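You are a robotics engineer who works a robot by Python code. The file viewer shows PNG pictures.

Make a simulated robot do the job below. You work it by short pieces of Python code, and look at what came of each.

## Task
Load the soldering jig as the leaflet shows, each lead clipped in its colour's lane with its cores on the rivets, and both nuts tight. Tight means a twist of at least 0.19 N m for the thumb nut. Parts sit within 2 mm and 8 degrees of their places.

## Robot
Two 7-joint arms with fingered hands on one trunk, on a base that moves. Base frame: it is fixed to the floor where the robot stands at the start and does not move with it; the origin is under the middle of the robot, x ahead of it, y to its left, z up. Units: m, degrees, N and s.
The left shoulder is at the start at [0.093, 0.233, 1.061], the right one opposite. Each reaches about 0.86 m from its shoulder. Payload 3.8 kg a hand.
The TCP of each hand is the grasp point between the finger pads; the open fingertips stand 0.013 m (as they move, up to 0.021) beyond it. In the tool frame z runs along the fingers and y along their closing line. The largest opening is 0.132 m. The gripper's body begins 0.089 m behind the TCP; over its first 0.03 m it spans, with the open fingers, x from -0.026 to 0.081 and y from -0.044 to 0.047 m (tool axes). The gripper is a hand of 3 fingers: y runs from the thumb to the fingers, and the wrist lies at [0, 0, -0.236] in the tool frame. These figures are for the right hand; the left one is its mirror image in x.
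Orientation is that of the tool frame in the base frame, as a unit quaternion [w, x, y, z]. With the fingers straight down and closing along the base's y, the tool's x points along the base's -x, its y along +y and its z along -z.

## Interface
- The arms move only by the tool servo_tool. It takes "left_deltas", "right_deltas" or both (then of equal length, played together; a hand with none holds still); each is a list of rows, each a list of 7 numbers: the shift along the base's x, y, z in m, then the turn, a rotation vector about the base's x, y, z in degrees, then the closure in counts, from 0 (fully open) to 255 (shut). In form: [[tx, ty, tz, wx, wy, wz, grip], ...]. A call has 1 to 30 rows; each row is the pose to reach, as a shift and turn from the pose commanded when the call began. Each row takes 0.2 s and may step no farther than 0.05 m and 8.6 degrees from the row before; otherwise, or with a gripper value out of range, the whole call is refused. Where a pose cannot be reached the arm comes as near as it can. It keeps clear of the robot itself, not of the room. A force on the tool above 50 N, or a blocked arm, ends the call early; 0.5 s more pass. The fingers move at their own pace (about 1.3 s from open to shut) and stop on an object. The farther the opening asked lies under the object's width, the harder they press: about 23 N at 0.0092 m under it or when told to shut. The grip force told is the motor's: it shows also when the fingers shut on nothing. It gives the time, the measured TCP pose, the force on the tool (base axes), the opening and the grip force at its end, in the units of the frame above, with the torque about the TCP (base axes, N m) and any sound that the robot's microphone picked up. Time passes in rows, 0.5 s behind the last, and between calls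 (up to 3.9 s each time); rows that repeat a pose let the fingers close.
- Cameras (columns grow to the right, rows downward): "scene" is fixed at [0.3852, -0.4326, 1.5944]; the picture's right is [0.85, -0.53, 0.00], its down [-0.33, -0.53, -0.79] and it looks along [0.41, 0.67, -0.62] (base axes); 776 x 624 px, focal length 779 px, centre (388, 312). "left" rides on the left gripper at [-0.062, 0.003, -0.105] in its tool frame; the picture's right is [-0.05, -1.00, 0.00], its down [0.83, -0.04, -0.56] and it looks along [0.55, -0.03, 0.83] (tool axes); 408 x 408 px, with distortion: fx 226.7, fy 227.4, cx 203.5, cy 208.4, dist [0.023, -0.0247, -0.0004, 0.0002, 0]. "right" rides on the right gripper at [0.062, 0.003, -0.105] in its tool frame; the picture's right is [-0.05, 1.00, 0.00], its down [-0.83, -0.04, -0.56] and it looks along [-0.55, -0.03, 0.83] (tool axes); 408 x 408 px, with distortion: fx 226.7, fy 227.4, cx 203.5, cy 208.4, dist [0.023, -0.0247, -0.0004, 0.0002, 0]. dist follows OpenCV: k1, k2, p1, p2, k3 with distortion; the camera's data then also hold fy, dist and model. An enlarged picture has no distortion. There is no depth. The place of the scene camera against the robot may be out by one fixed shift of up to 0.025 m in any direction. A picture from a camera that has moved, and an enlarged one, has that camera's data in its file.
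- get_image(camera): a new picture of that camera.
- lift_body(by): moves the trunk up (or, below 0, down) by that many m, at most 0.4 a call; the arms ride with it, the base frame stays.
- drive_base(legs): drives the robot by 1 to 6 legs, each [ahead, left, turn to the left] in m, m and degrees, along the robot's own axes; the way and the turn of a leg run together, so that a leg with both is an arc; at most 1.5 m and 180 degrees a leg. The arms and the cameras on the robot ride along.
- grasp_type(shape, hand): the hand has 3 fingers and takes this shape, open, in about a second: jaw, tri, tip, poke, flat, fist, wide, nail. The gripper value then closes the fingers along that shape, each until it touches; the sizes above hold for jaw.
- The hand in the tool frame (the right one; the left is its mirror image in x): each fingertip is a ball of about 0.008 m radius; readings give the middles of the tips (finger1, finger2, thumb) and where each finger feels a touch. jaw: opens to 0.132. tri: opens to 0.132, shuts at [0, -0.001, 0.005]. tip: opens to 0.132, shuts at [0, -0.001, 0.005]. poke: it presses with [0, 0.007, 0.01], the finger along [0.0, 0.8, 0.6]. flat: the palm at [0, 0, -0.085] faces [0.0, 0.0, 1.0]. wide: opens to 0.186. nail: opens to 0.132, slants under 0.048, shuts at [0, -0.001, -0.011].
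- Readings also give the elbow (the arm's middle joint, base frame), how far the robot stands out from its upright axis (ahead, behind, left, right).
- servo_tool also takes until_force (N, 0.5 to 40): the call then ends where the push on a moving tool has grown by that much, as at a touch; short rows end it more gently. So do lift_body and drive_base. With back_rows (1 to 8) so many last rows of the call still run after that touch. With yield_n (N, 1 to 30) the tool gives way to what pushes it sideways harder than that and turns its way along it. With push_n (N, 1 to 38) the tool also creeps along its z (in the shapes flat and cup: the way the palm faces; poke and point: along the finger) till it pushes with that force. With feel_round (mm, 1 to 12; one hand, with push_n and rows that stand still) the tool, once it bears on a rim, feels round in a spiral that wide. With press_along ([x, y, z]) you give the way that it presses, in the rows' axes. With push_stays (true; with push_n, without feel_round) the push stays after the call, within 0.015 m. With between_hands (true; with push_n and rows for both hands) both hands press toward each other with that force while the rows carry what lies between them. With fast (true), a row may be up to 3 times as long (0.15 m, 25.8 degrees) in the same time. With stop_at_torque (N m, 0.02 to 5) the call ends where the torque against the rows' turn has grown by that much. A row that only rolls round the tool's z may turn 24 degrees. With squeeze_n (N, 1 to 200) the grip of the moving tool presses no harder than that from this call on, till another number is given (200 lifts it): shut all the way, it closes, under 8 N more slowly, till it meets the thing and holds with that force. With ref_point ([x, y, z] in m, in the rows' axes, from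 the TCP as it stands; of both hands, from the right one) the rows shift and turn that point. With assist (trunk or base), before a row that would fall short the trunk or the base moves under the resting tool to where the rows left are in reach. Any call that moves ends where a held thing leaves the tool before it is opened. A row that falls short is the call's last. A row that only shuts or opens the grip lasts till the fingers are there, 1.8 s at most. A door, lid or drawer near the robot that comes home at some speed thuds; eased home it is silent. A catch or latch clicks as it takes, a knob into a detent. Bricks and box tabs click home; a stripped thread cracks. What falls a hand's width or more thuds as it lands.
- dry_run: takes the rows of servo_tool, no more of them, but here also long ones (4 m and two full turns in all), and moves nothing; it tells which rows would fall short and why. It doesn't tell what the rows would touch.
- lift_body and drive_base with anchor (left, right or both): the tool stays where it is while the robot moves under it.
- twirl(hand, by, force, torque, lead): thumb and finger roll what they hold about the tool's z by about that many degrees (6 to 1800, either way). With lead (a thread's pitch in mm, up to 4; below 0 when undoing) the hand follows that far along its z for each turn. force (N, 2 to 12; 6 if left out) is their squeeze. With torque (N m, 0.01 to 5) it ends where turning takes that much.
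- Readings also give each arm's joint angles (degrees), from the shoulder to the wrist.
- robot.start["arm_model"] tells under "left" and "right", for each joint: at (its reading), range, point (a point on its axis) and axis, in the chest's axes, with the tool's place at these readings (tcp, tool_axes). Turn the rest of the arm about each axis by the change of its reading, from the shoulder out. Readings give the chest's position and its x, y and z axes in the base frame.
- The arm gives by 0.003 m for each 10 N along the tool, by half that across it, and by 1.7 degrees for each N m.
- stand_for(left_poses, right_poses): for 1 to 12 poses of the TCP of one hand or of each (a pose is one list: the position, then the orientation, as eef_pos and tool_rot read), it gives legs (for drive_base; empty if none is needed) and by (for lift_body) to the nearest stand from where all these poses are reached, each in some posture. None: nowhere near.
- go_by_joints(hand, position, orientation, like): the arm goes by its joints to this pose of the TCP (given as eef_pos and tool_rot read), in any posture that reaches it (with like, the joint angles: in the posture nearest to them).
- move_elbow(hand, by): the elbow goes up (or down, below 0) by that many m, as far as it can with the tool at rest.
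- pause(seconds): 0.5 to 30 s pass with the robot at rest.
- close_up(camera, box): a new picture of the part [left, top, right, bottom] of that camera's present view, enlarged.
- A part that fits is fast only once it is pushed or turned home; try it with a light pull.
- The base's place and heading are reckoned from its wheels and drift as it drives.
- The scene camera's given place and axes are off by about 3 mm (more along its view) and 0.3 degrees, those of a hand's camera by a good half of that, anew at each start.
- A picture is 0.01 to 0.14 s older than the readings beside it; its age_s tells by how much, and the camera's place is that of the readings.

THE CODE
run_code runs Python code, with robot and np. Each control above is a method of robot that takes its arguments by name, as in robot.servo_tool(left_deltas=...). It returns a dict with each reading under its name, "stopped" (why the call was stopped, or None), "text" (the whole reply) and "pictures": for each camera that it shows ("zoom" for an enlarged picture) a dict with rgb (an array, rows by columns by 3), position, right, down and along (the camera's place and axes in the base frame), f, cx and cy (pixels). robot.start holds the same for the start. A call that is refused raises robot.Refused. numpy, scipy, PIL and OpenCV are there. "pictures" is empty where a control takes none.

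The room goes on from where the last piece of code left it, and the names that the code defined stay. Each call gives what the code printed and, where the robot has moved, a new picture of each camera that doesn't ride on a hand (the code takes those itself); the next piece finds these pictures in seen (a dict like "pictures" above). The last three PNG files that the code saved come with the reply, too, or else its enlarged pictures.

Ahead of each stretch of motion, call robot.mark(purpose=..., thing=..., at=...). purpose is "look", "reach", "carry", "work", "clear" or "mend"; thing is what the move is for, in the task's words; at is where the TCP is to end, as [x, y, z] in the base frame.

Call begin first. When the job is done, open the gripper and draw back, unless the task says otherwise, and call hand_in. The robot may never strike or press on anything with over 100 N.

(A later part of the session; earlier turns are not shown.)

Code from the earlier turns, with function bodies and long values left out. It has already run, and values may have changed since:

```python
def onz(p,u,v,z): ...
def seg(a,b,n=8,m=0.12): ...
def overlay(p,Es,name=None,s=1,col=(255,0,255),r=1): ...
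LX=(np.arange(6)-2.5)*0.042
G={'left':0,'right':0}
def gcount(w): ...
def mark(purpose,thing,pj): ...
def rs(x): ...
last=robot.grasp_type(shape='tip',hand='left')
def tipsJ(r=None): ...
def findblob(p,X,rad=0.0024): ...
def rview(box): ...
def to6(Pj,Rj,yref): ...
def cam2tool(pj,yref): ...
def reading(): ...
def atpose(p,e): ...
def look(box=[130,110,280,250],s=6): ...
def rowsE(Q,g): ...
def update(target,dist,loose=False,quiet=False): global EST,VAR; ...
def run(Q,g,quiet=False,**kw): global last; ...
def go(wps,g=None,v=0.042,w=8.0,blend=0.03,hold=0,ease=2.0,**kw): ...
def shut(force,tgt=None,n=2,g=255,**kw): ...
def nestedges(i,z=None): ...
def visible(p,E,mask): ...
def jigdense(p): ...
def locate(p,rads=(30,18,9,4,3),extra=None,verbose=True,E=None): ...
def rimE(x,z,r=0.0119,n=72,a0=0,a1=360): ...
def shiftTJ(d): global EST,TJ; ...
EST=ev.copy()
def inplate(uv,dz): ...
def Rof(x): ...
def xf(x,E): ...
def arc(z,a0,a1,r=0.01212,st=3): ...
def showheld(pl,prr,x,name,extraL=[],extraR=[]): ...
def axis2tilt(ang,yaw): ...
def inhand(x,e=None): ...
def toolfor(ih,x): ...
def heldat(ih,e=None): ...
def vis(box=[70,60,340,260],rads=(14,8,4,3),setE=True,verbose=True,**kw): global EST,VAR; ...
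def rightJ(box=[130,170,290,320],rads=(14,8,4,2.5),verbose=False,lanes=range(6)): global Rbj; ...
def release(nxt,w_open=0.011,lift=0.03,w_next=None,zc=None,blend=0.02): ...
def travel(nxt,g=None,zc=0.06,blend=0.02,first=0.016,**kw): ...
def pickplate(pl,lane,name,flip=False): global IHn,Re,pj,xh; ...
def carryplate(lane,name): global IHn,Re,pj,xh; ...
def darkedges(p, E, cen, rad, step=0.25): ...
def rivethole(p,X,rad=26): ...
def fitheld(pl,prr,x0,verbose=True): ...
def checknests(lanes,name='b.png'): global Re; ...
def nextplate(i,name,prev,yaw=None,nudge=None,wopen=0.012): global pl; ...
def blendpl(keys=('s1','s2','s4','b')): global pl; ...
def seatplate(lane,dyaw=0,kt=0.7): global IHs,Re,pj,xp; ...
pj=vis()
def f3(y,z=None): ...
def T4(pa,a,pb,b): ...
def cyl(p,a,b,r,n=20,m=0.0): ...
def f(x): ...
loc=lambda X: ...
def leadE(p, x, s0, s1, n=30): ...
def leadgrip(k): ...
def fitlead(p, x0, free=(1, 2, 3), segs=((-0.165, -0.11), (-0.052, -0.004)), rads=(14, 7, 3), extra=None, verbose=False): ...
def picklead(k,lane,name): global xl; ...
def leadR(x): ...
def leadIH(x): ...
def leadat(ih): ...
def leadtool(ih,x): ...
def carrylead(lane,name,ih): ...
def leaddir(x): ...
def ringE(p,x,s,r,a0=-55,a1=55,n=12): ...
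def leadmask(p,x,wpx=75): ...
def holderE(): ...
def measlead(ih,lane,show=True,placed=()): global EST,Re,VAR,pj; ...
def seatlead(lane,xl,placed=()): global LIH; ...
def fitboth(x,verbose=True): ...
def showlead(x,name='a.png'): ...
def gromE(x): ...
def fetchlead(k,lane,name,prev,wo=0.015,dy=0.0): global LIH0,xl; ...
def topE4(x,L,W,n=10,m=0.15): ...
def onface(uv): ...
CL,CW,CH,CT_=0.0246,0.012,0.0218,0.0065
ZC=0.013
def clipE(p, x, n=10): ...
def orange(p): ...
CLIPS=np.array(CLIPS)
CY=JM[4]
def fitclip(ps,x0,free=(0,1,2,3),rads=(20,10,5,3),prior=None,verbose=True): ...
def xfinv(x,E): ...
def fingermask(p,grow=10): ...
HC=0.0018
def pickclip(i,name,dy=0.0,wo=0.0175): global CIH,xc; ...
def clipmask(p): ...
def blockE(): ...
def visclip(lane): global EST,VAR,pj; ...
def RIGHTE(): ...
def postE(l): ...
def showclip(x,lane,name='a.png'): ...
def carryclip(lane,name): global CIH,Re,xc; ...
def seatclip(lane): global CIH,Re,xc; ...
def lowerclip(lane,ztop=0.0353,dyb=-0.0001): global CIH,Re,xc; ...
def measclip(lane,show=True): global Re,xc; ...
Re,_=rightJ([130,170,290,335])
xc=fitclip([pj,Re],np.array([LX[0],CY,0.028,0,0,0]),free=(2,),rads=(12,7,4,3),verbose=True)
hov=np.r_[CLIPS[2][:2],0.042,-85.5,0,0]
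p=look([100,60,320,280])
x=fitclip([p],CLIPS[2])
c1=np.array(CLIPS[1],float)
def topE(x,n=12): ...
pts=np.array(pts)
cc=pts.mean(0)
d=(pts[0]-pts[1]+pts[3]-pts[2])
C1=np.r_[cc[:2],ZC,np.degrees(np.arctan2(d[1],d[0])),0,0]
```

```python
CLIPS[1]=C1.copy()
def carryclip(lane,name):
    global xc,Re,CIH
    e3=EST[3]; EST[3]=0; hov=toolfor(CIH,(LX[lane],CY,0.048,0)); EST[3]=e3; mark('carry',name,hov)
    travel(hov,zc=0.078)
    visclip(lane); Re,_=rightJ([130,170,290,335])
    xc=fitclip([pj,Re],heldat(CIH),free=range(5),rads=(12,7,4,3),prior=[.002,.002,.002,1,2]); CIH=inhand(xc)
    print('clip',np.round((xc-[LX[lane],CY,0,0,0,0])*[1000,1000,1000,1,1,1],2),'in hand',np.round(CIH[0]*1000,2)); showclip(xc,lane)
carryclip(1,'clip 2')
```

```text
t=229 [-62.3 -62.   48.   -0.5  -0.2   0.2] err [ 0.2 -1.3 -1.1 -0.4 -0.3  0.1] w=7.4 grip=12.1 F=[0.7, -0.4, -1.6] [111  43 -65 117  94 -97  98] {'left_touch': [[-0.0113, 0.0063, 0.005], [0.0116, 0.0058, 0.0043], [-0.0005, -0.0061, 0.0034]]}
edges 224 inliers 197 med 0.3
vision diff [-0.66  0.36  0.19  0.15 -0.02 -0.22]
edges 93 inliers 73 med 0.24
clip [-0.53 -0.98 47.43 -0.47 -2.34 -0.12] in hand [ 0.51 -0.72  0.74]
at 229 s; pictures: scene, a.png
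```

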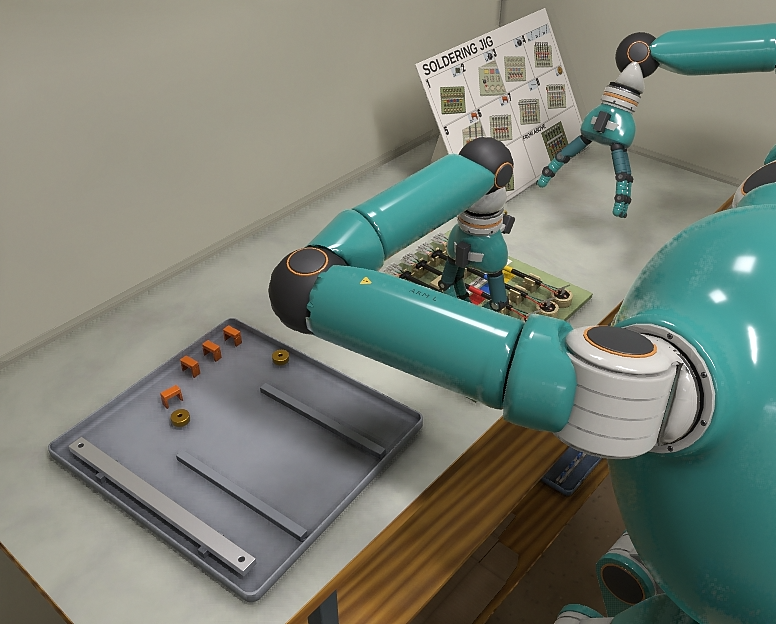

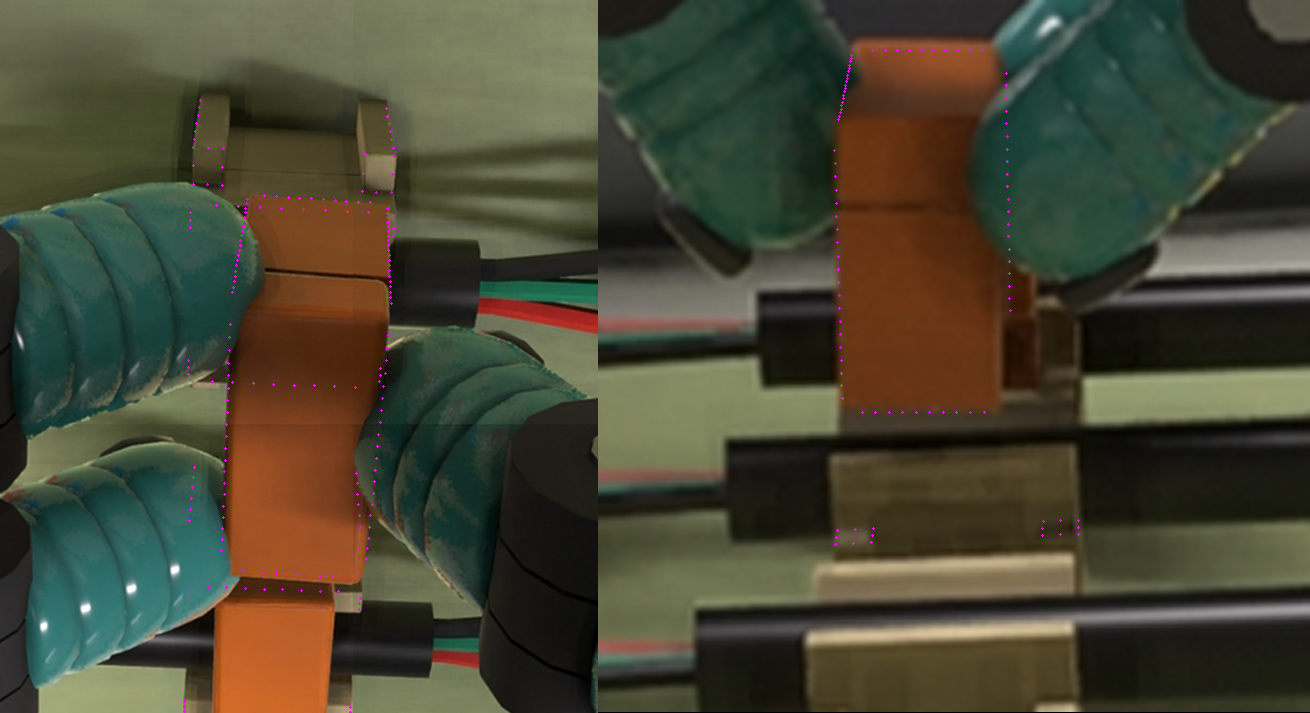

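```python
def seatclip(lane,z=0.039):
    global xc,Re,CIH
    x=xc.copy(); x[5]*=0.3; CIH=inhand(x)
    go([toolfor(CIH,(LX[lane],CY,0.0445,0)),toolfor(CIH,(LX[lane],CY,z,0))],v=0.003,w=1.5,blend=0.002)
    return measclip(lane)
foot=seatclip(1)
```

```text
t=230 [-62.5 -60.5  39.9   0.2   2.2   0.1] err [0.2 1.  0.8 0.3 0.2 0.2] w=7.3 grip=12.2 F=[-1.0, -0.1, 1.0] [111  43 -66 118  91 -97 100] {'left_touch': [[-0.0116, 0.0066, 0.0048], [0.0116, 0.0055, 0.0048], [-0.0005, -0.0061, 0.0036]]}
edges 219 inliers 191 med 0.32
vision diff [ 0.57  0.56  0.78  0.33  0.21 -0.05]
clip [ 0.31  0.8  39.7   0.65 -0.45 -0.02] foot [ 0.32  0.62 17.9 ]
at 230 s; pictures: scene, a.png
```

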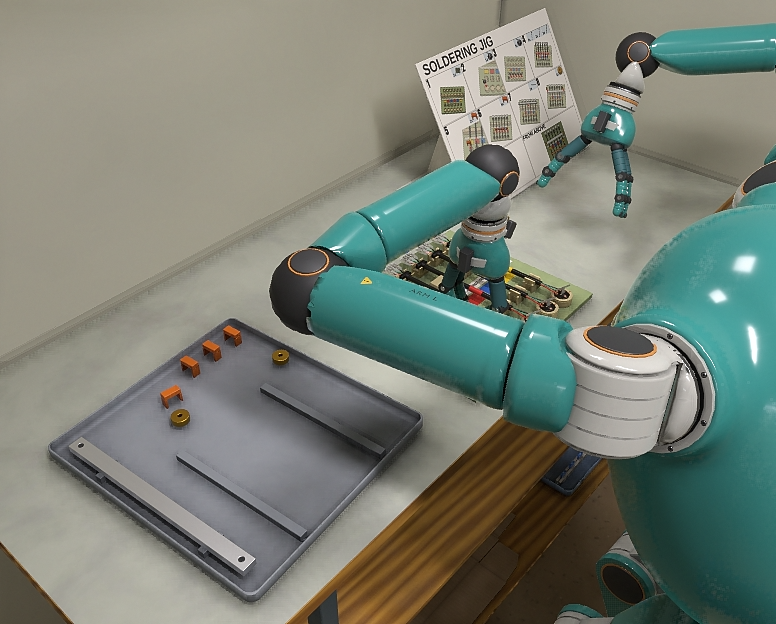

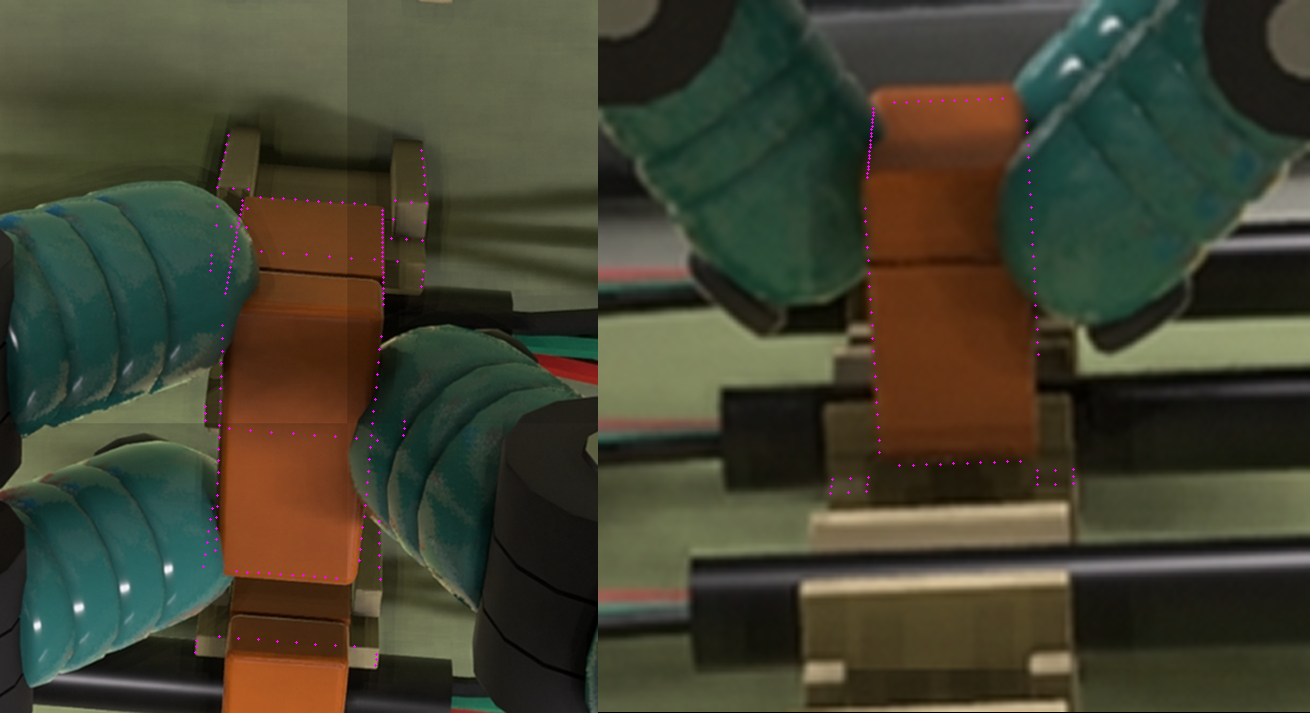

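```python
def lowerclip(lane,dy,ztop=0.035):
    global xc,Re,CIH
    x=xc.copy(); CIH=inhand(x)
    ft=xf(x,np.array([[0,0,-CH]]))[0]; d=np.array([np.clip(LX[lane]-ft[0],-0.0004,0.0004),dy,0])
    a=EST.copy(); a[:3]+=d; a[3]-=x[3]*0.8; b=a.copy(); b[2]+=ztop-x[2]
    mark('carry','clip %d'%(lane+1),b)
    Q=np.vstack([a]+[a+(b-a)*s for s in (0.1,0.3,0.55,0.8,1)])
    run(Q,G['left'])
    return measclip(lane)
foot=lowerclip(1,-0.00025)
```

```text
t=231 [-62.3 -60.1  36.1   0.    2.4   0.1] err [-0.5  0.6  1.4 -0.1  0.   0.2] w=7.3 grip=11.8 F=[-0.6, -0.7, 4.8] [110  43 -66 118  90 -96 100] {'left_touch': [[-0.0118, 0.0052, 0.0045], [0.0123, 0.0062, 0.0058], [0.0001, -0.0061, 0.0035]]}
edges 224 inliers 192 med 0.32
vision diff [ 0.23  0.33  1.52  0.05  0.06 -0.11]
clip [ 0.02  0.83 36.56  0.31  0.71 -0.05] foot [ 0.04  1.1  14.76]
at 231 s; pictures: scene, a.png
```

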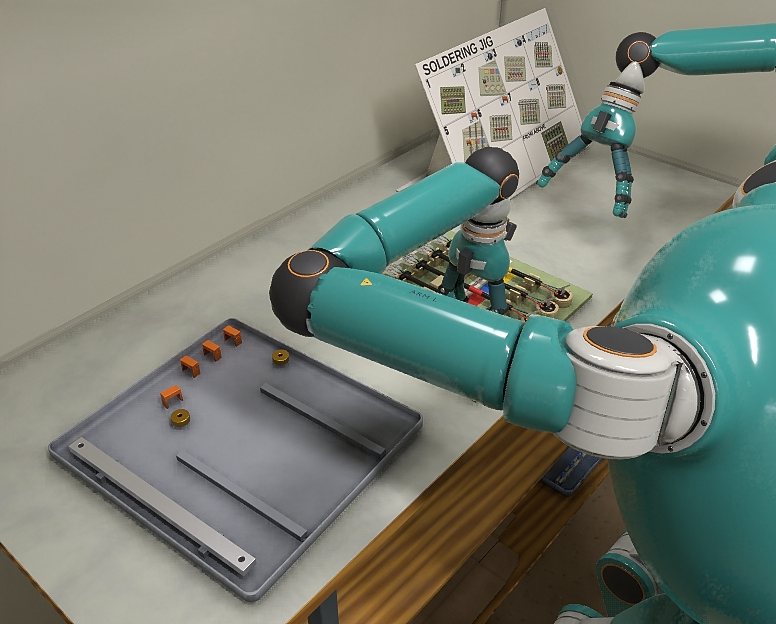

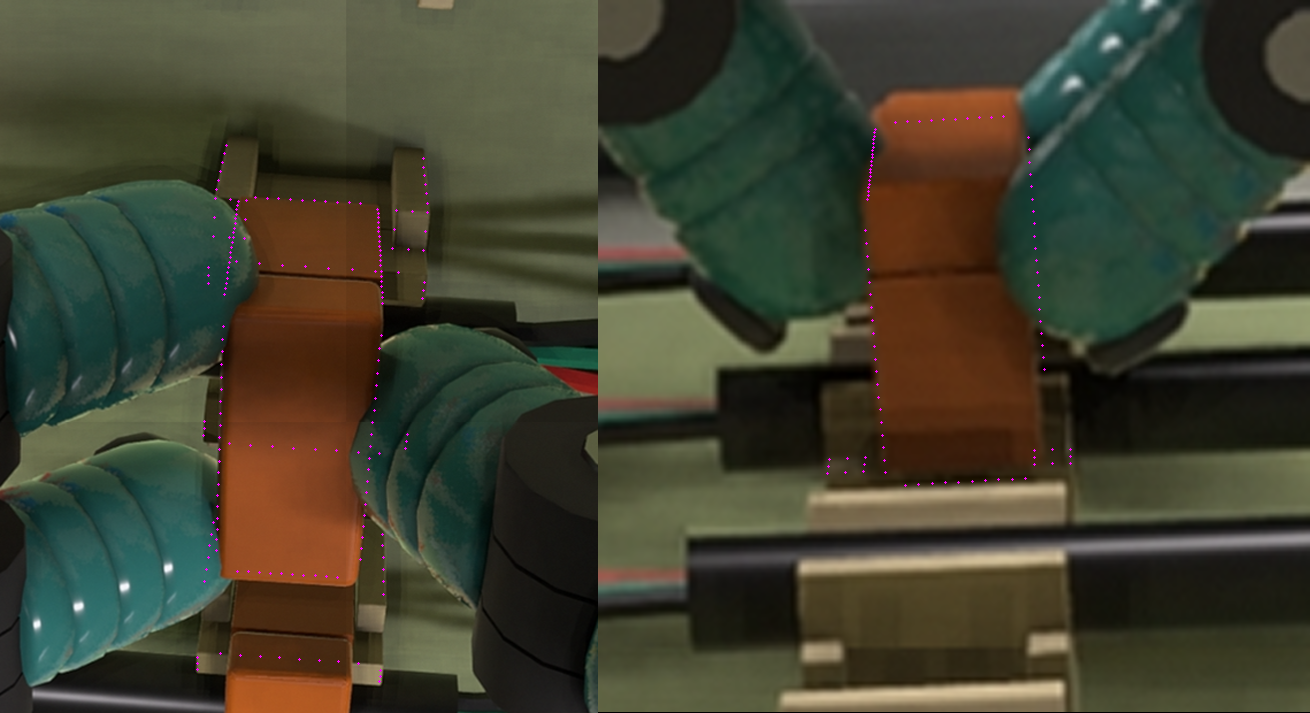

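```python
def slideclip(lane,d):
    mark('carry','clip %d'%(lane+1),EST+[0,d,-0.0016,0,0,0])
    run([EST+[0,d*s,dz,0,0,0] for s,dz in [(0.1,0.001),(0.55,0.0013),(1,0.001),(1,0.0004),(1,0)]],G['left'])
    return measclip(lane)
foot=slideclip(1,-0.0012)
```

```text
t=232 [-62.  -61.   37.6   0.    2.5  -0. ] err [ 0.1 -0.  -0.6 -0.2  0.1  0.2] w=7.3 grip=12.4 F=[0.0, 2.0, 3.8] [110  43 -66 119  90 -96 100] {'left_touch': [[-0.0121, 0.0058, 0.005], [0.0122, 0.0058, 0.0055], [-0.0002, -0.0055, 0.0044]]}
edges 201 inliers 176 med 0.29
vision diff [-0.22 -0.04 -0.12  0.06  0.12 -0.04]
clip [ 0.05 -0.51 36.6   0.08  3.55 -0.05] foot [ 0.07  0.84 14.85]
at 233 s; pictures: scene, a.png
```

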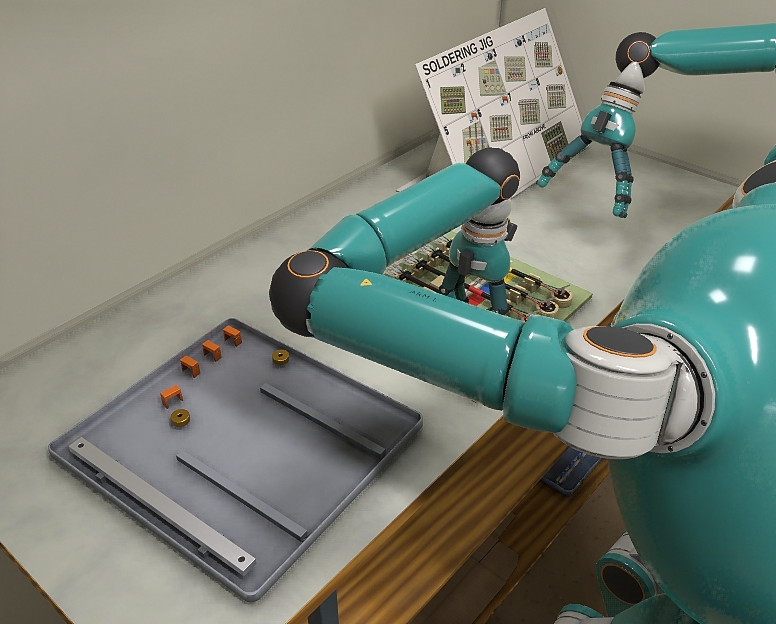

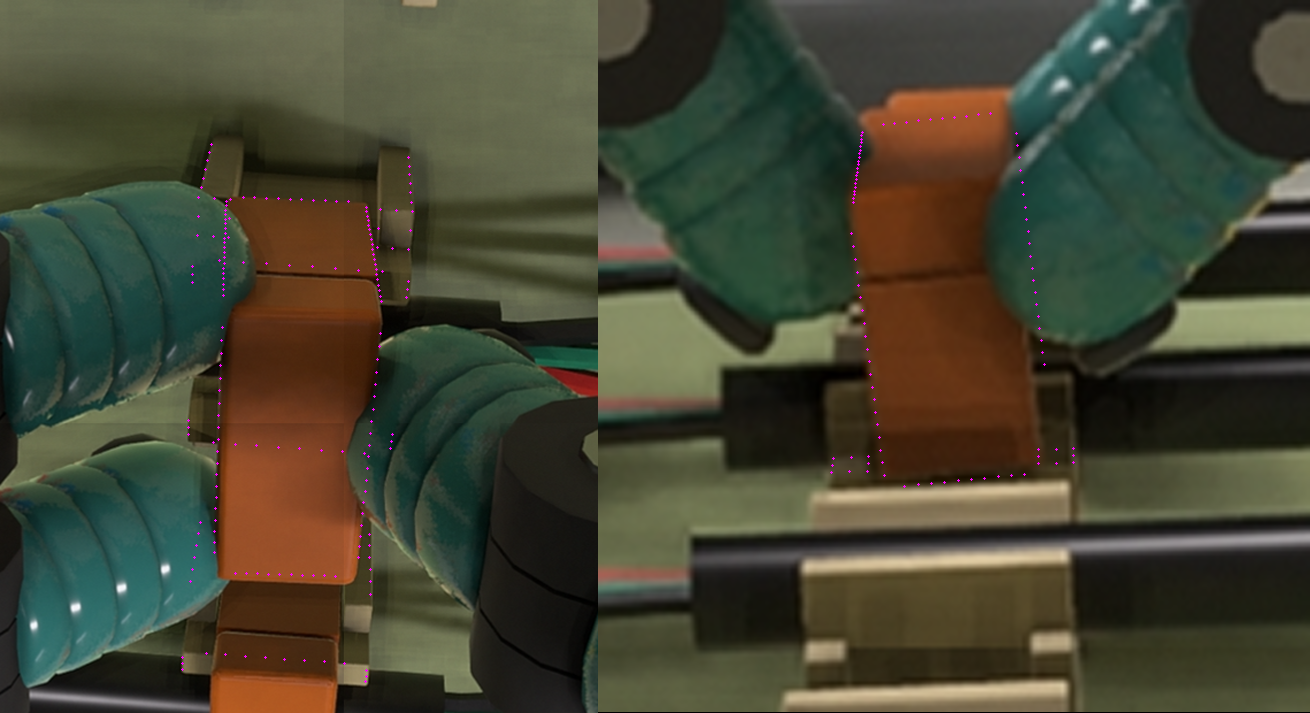

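```python
mark('mend','clip 2',EST+[0,0,0.0012,0,0,0])
run([EST+[0,0,dz,0,0,0] for dz in (0.0015,0.0028)],G['left'])
foot=measclip(1)
```

```text
t=233 [-62.4 -61.1  40.1   0.    2.5   0. ] err [-1.  -0.5 -1.3 -0.1 -0.3  0.2] w=7.0 grip=11.7 F=[0.8, 0.7, 0.4] [110  43 -66 119  90 -97 100] {'left_touch': [[-0.012, 0.0059, 0.0044], [0.0123, 0.0056, 0.0046], [-0.0001, -0.0061, 0.0038]]}
edges 223 inliers 196 med 0.31
vision diff [-0.46 -0.43 -1.36  0.02 -0.1  -0.02]
clip [-0.29 -0.91 37.93  0.97 -0.25 -0.01] foot [-0.29 -1.   16.13]
at 233 s; pictures: scene, a.png
```

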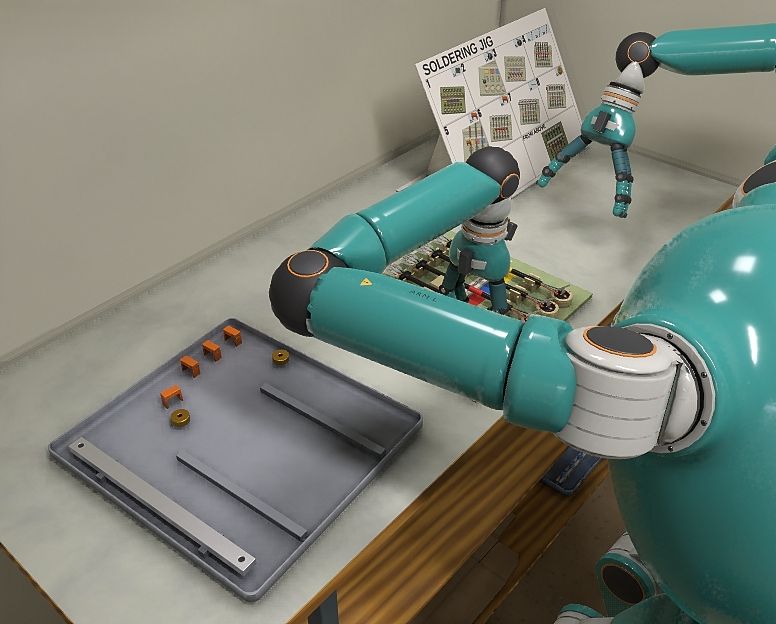

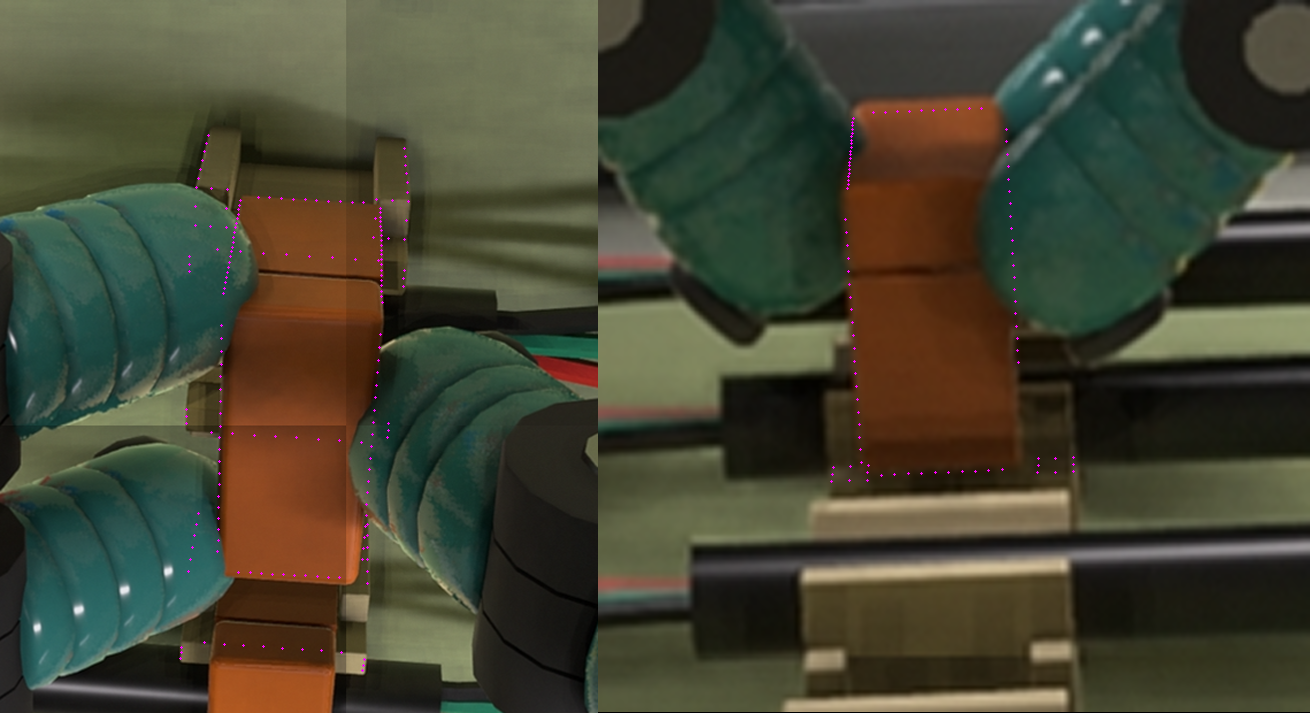

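```python
def lowerclip(lane,dy,dz,dyaw=0,dx=0):
    a=EST+[dx,dy,0,dyaw,0,0]; b=a+[0,0,dz,0,0,0]
    mark('carry','clip %d'%(lane+1),b)
    run(np.vstack([a]+[a+(b-a)*s for s in (0.1,0.3,0.55,0.8,1)]),G['left'])
    return measclip(lane)
foot=lowerclip(1,0.0007,-0.0033,-0.3,0.0001)
```

```text
t=235 [-62.7 -60.8  35.4  -0.3   2.4   0.1] err [ 0.6 -0.  -0.2 -0.3 -0.   0.2] w=7.0 grip=12.2 F=[0.1, -0.3, 1.5] [110  42 -67 119  90 -96 100] {'left_touch': [[-0.0121, 0.0057, 0.0049], [0.0124, 0.0065, 0.0051], [-0.0006, -0.0058, 0.0051]]}
edges 201 inliers 179 med 0.32
vision diff [ 0.47 -0.07  0.23 -0.11  0.01 -0.05]
clip [ 0.99 -0.06 36.71 -0.2  -0.02  0.02] foot [ 0.98 -0.07 14.91]
at 235 s; pictures: scene, a.png
```

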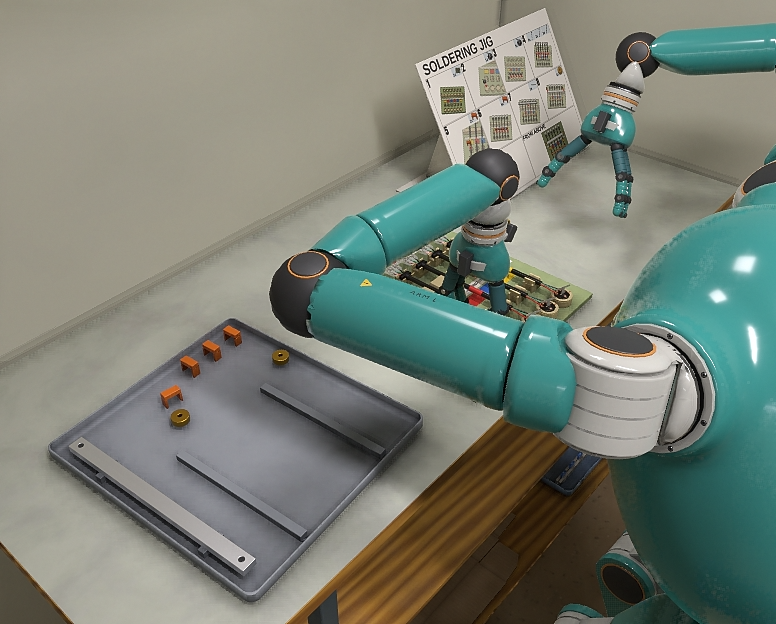

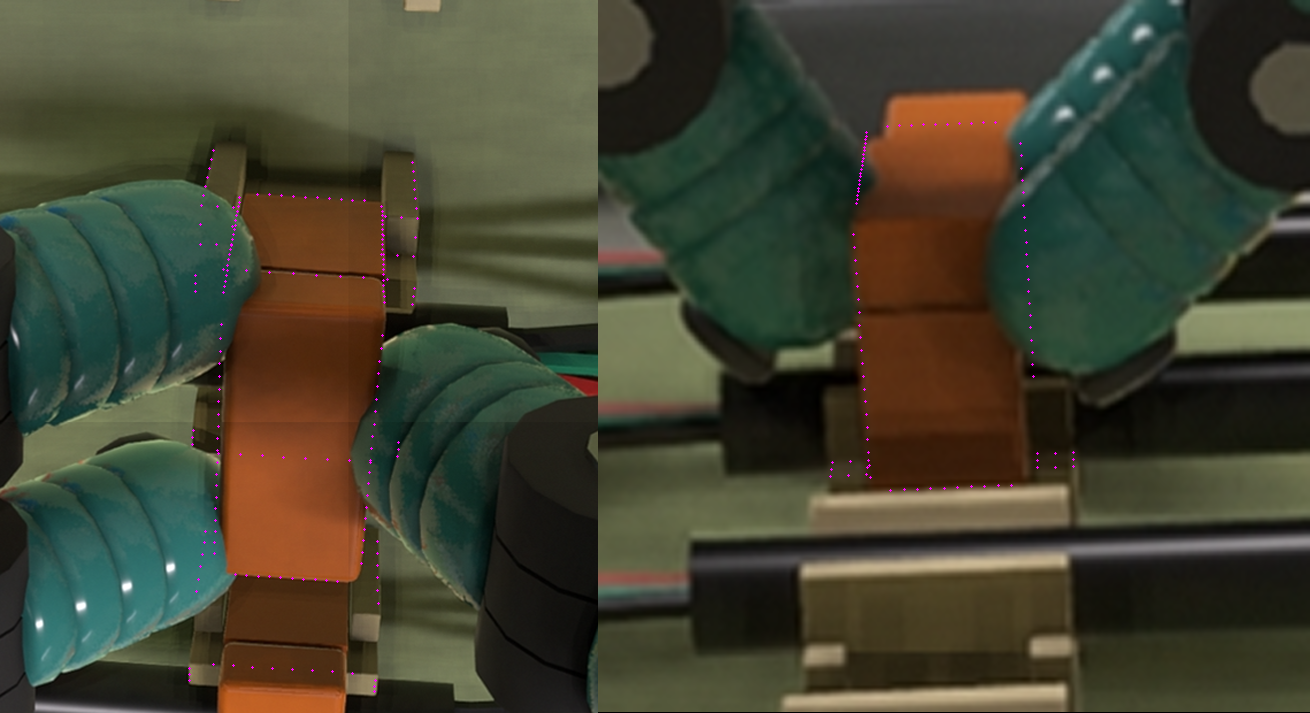

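```python
def dropclip(lane):
    global xc,Re
    e=EST.copy(); up=np.r_[LX[lane],CY-0.0005,0.0455,0,0,0]
    mark('work','clip %d'%(lane+1),up)
    Q=np.vstack([e,e+(up-e)*[0,0,0.05,0,0,0],e+(up-e)*[0.3,0.3,0.4,0.3,0.3,0.3],e+(up-e)*0.8,up])
    run(Q,gcount(0.0165))
    visclip(lane); Re,_=rightJ([130,170,290,335])
    xc=fitclip([pj],np.array([LX[lane],CY,0.0285,0,0,0]),free=(1,2,3),rads=(20,12,7,4,3),verbose=True); print(np.round((xc-[LX[lane],CY,0,0,0,0])*[1000,1000,1000,1,1,1],2)); showclip(xc,lane)
    return abs(xc[2]-0.0284)<0.0012 and abs(xc[1]-CY)<0.0006
def pressclip(lane):
    global xc,Re
    e=np.r_[LX[lane],CY-0.0005,0,0,0,0]; mark('work','clip %d'%(lane+1),e+[0,0,0.041,0,0,0])
    Q=np.array([e+[0,0,z,0,0,0] for z in (0.0453,0.0445,0.043,0.0415,0.040,0.0385,0.037,0.036,0.035)])
    run(Q,255,until_force=15,quiet=True); print('heard',last.get('heard'),last['left_force'],bool(last['stopped']))
    visclip(lane); print(np.round(EST*1000,1)[:3]); Re,_=rightJ([130,170,290,335]); showclip(np.array([LX[lane],CY,0.027,0,0,0]),lane,'b.png')
    return last.get('heard')
if dropclip(1): pressclip(1)
```

```text
t=237 [-63.1 -61.8  45.5  -0.    0.    0.1] err [-0.7  0.6  0.  -0.   0.1  0.4] w=14.1 grip=0.1 F=[0.2, -0.2, 0.7] [111  43 -65 117  93 -97  98] {}
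edges 221 inliers 188 med 0.33
vision diff [-0.49  0.51  0.02  0.04  0.15  0.  ]
edges 79 inliers 53 med 0.43
[ 0.   -0.3  28.33 -0.52  0.    0.  ]
heard snap [-1.3, 0.1, 14.5] False
edges 229 inliers 211 med 0.34
vision diff [ 1.14 -0.09  0.32  0.18  0.09 -0.17]
[-62.4 -61.8  41.1]
at 239 s; pictures: scene, a.png, b.png
```

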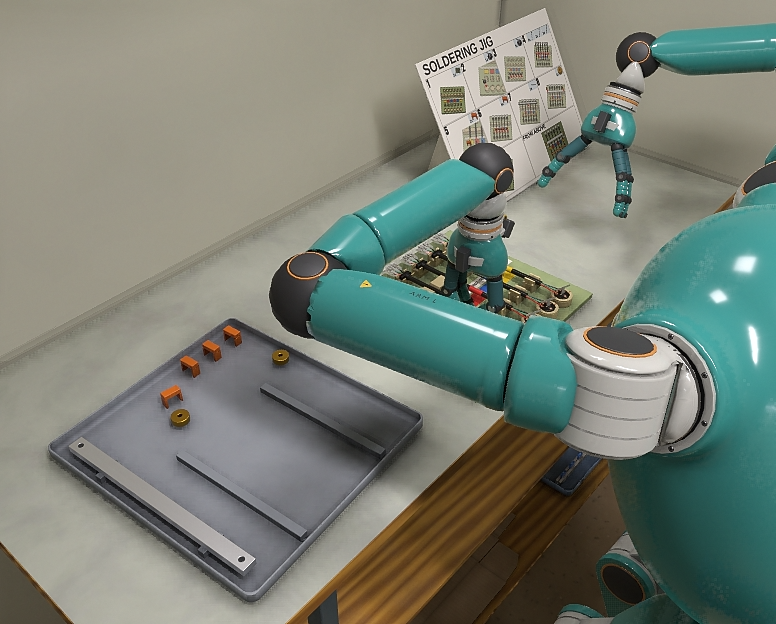

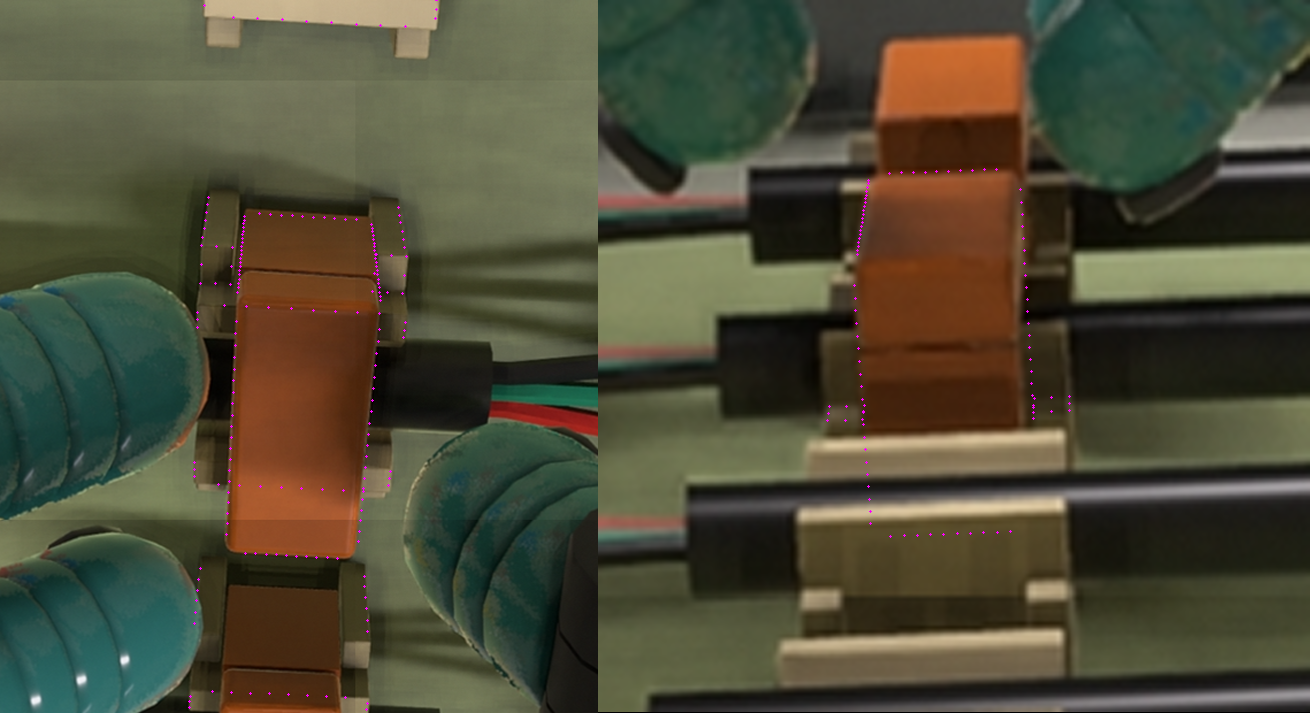

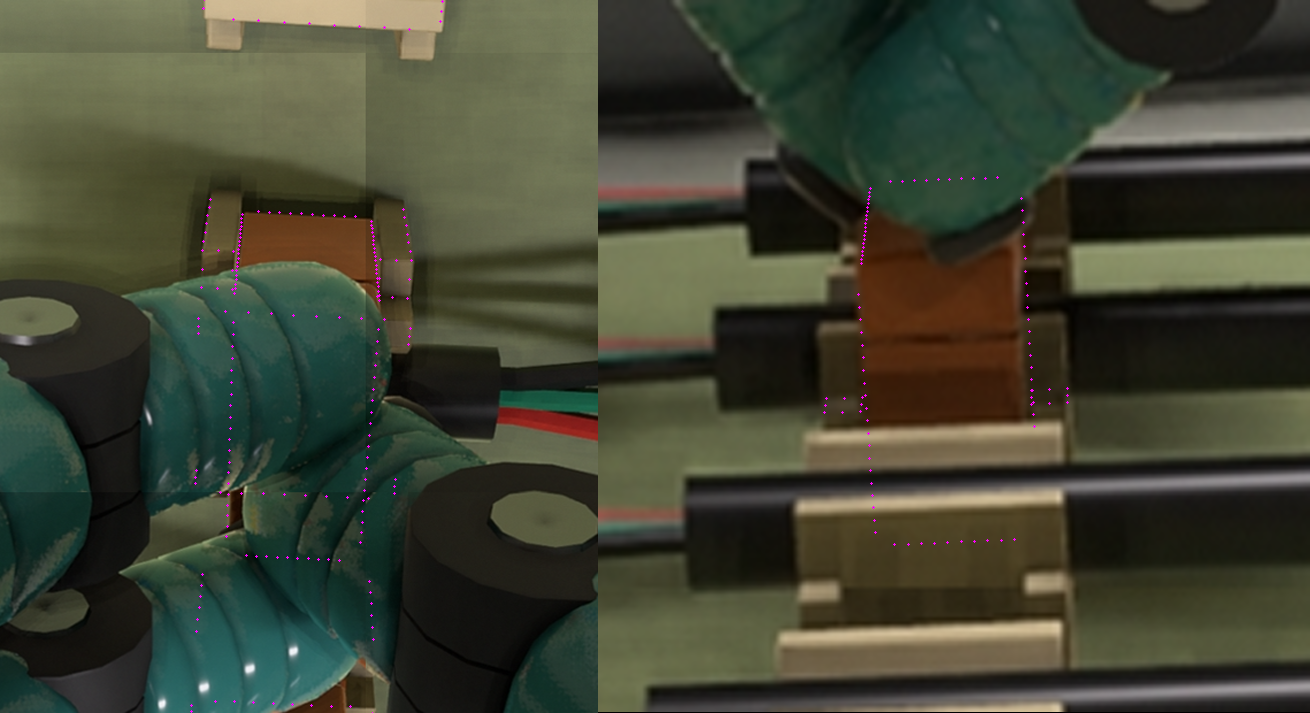

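```python
def toclip(i,yaw,name,wo=0.0175,dxy=(0,0)):
    if not last['stopped']: EST[2]=0.0352
    hov=np.r_[CLIPS[i][:2]+np.array(dxy),0.042,yaw,0,0]; mark('reach',name,hov)
    travel(hov,g=lambda Q:[255,255]+[gcount(wo)]*(len(Q)-2),zc=0.07)
toclip(1,-7.5,'clip 3')
p=look([100,60,320,280]); x=fitclip([p],CLIPS[1]); print('clip',np.round(x*[1000,1000,1000,1,1,1],1)); overlay(p,[clipE(p,x)],'a.png')
if np.linalg.norm(x[:2]-CLIPS[1][:2])<0.004 and abs(x[2]-0.014)<0.003: ok=pickclip(1,'clip 3')
```

```text
t=242 [-433.8  169.3   41.1   -7.5   -0.3    0.4] err [-0.7 -1.1 -1.1 -0.  -0.3  0.4] w=18.1 grip=0.1 F=[0.3, 0.1, -0.2] [100  69 -60  65  88 -96  11] {}
edges 90 inliers 85 med 0.18
clip [-433.6  168.6   12.9   -7.3    0.     0. ]
edges 95 inliers 89 med 0.21
clip [-433.7  168.6   12.7   -7.3    0.     0. ]
t=243 [-433.6  169.    14.9   -7.4   -0.     0. ] err [-0.2  0.1  0.4 -0.2 -0.1  0.1] w=18.1 grip=0.0 F=[-0.4, -0.4, -0.6] [ 97  69 -62  65  88 -92  11] {}
t=244 [-433.6  169.1   15.    -7.5   -0.     0. ] err [ 0.   0.1  0.4 -0.1  0.   0. ] w=9.2 grip=11.7 F=[-0.9, 0.6, 0.2] [ 97  69 -62  65  88 -92  11] {'left_mean force': [0.4, 0.14, 0.16], 'left_touch': [[-0.0113, 0.006, 0.0053], [0.0121, 0.0057, 0.0043], [-0.0006, -0.0054, 0.004]]}
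in hand [ 0.05 -0.96  2.17] -1.18
at 244 s; pictures: scene, a.png, b.png
```

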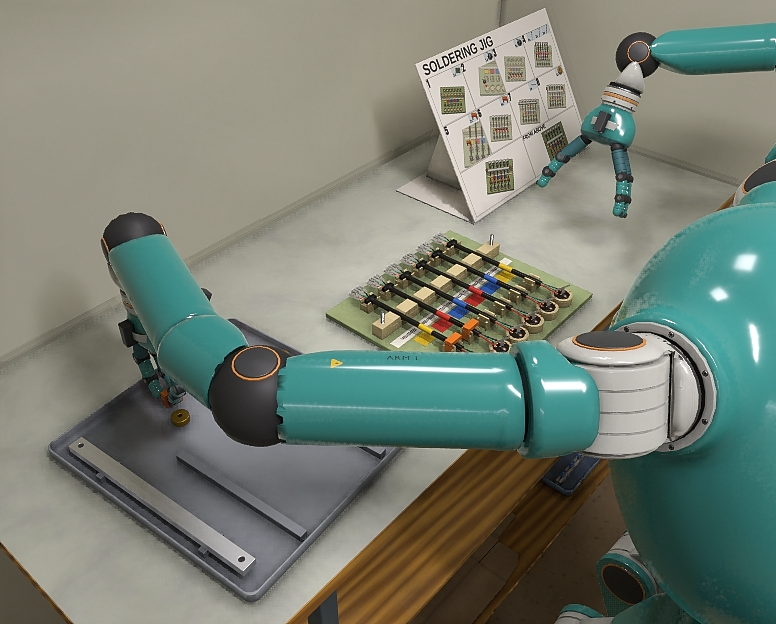

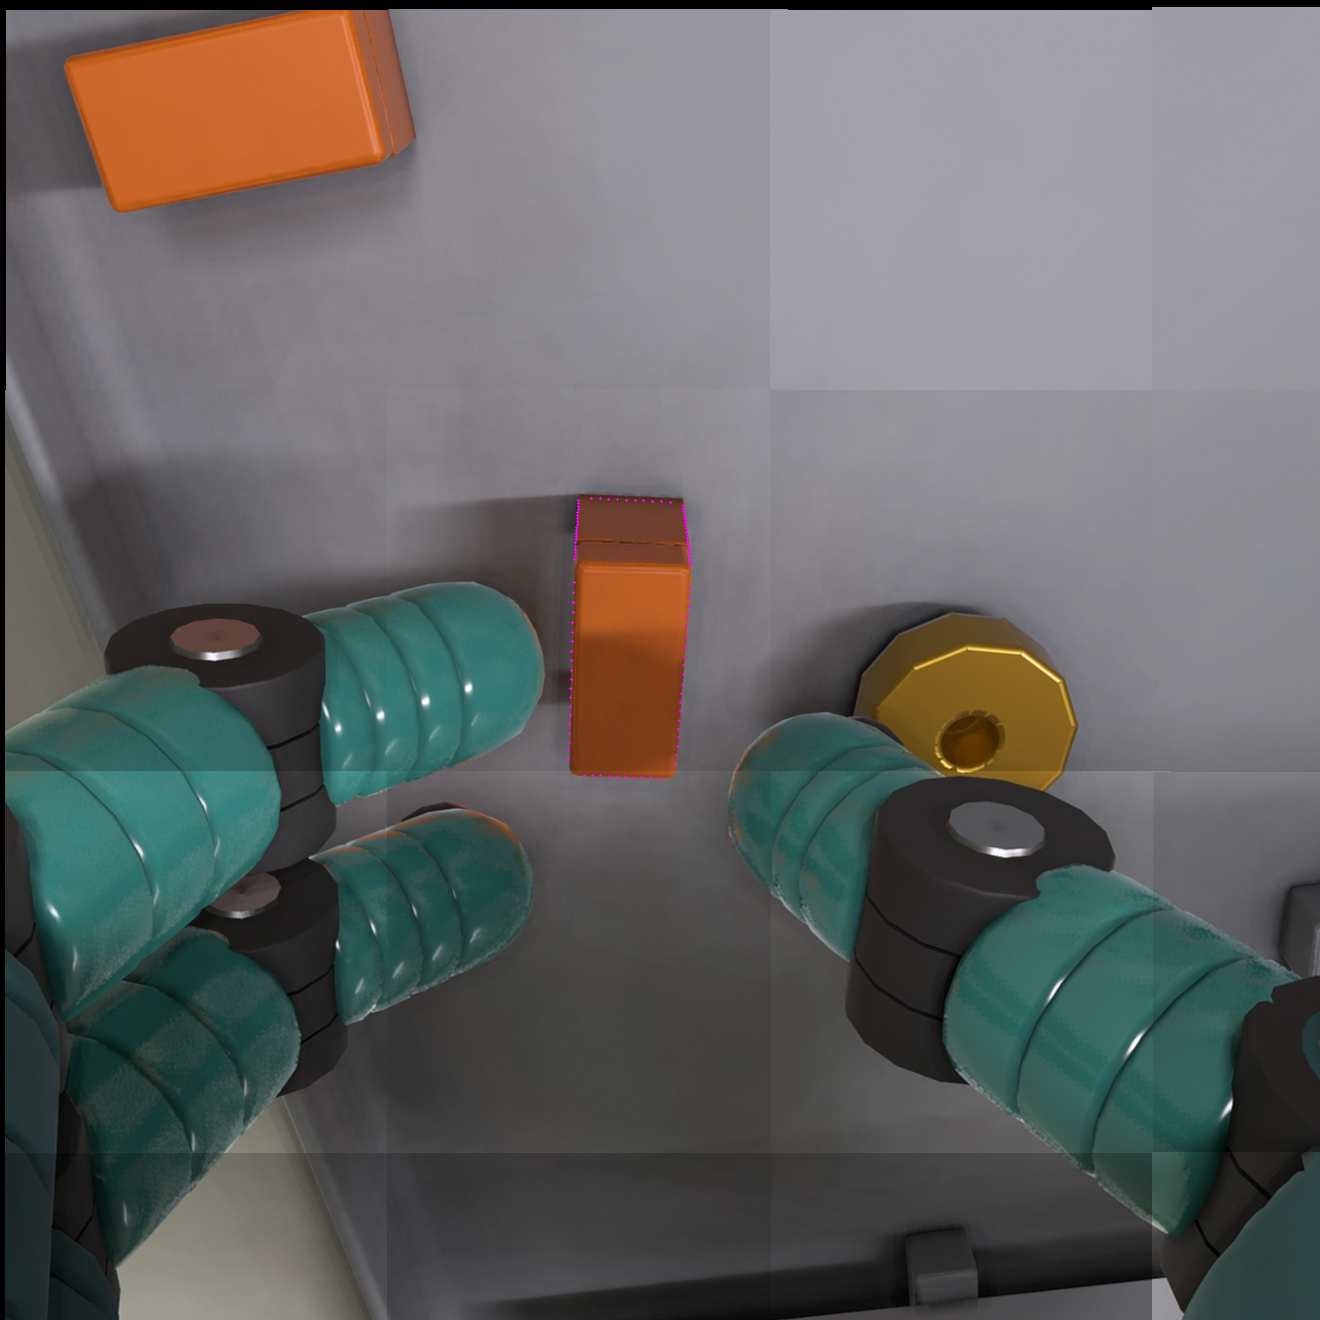

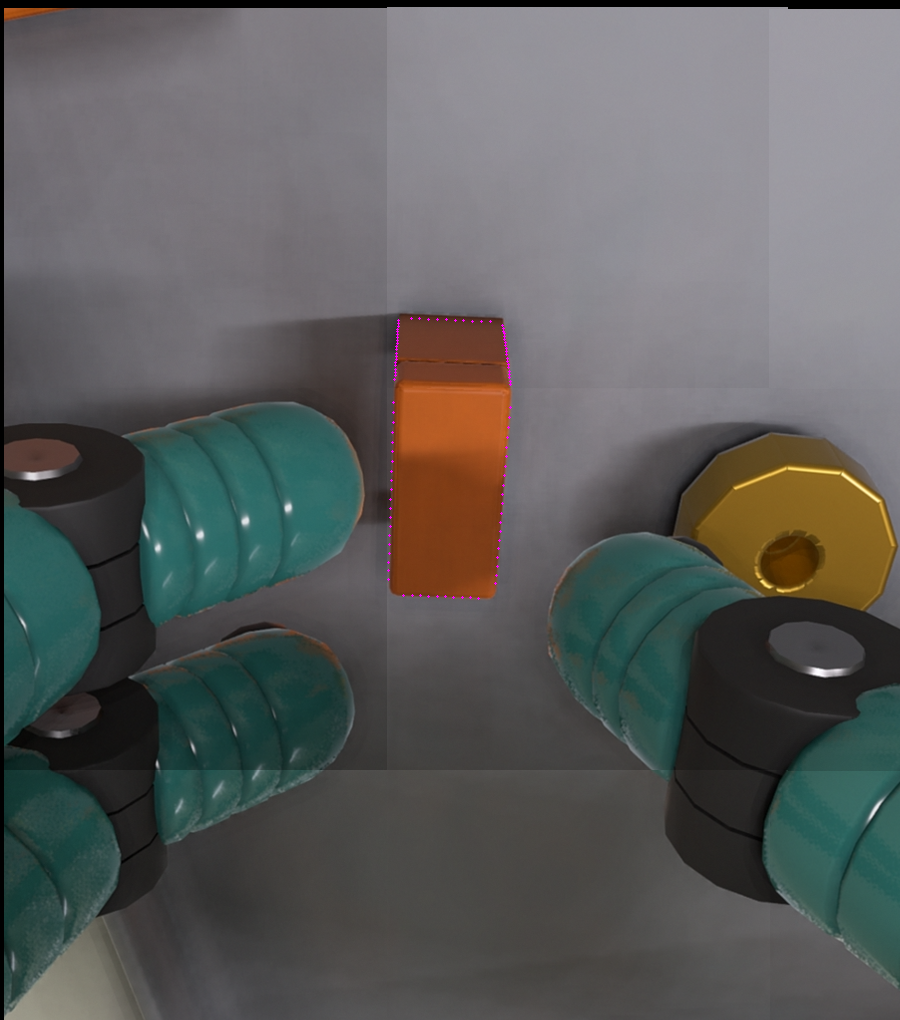

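```python
CIH=(CIH[0]+[0,0.0003,0],CIH[1])
carryclip(2,'clip 3')
```

```text
t=248 [-20.8 -59.9  50.    0.9  -0.3  -0. ] err [ 0.2  0.9 -0.2 -0.3 -0.3 -0. ] w=9.2 grip=11.8 F=[0.4, -1.2, 0.4] [113  36 -66 110  93 -98 100] {'left_touch': [[-0.0119, 0.0065, 0.0049], [0.012, 0.0059, 0.0047], [0.0003, -0.0064, 0.0033]]}
edges 235 inliers 208 med 0.35
vision diff [ 0.4  -0.04 -0.18  0.13  0.05 -0.15]
edges 109 inliers 76 med 0.54
clip [ 1.55  0.66 49.75  0.92 -2.71 -0.19] in hand [-0.93 -0.81  0.09]
at 248 s; pictures: scene, a.png
```

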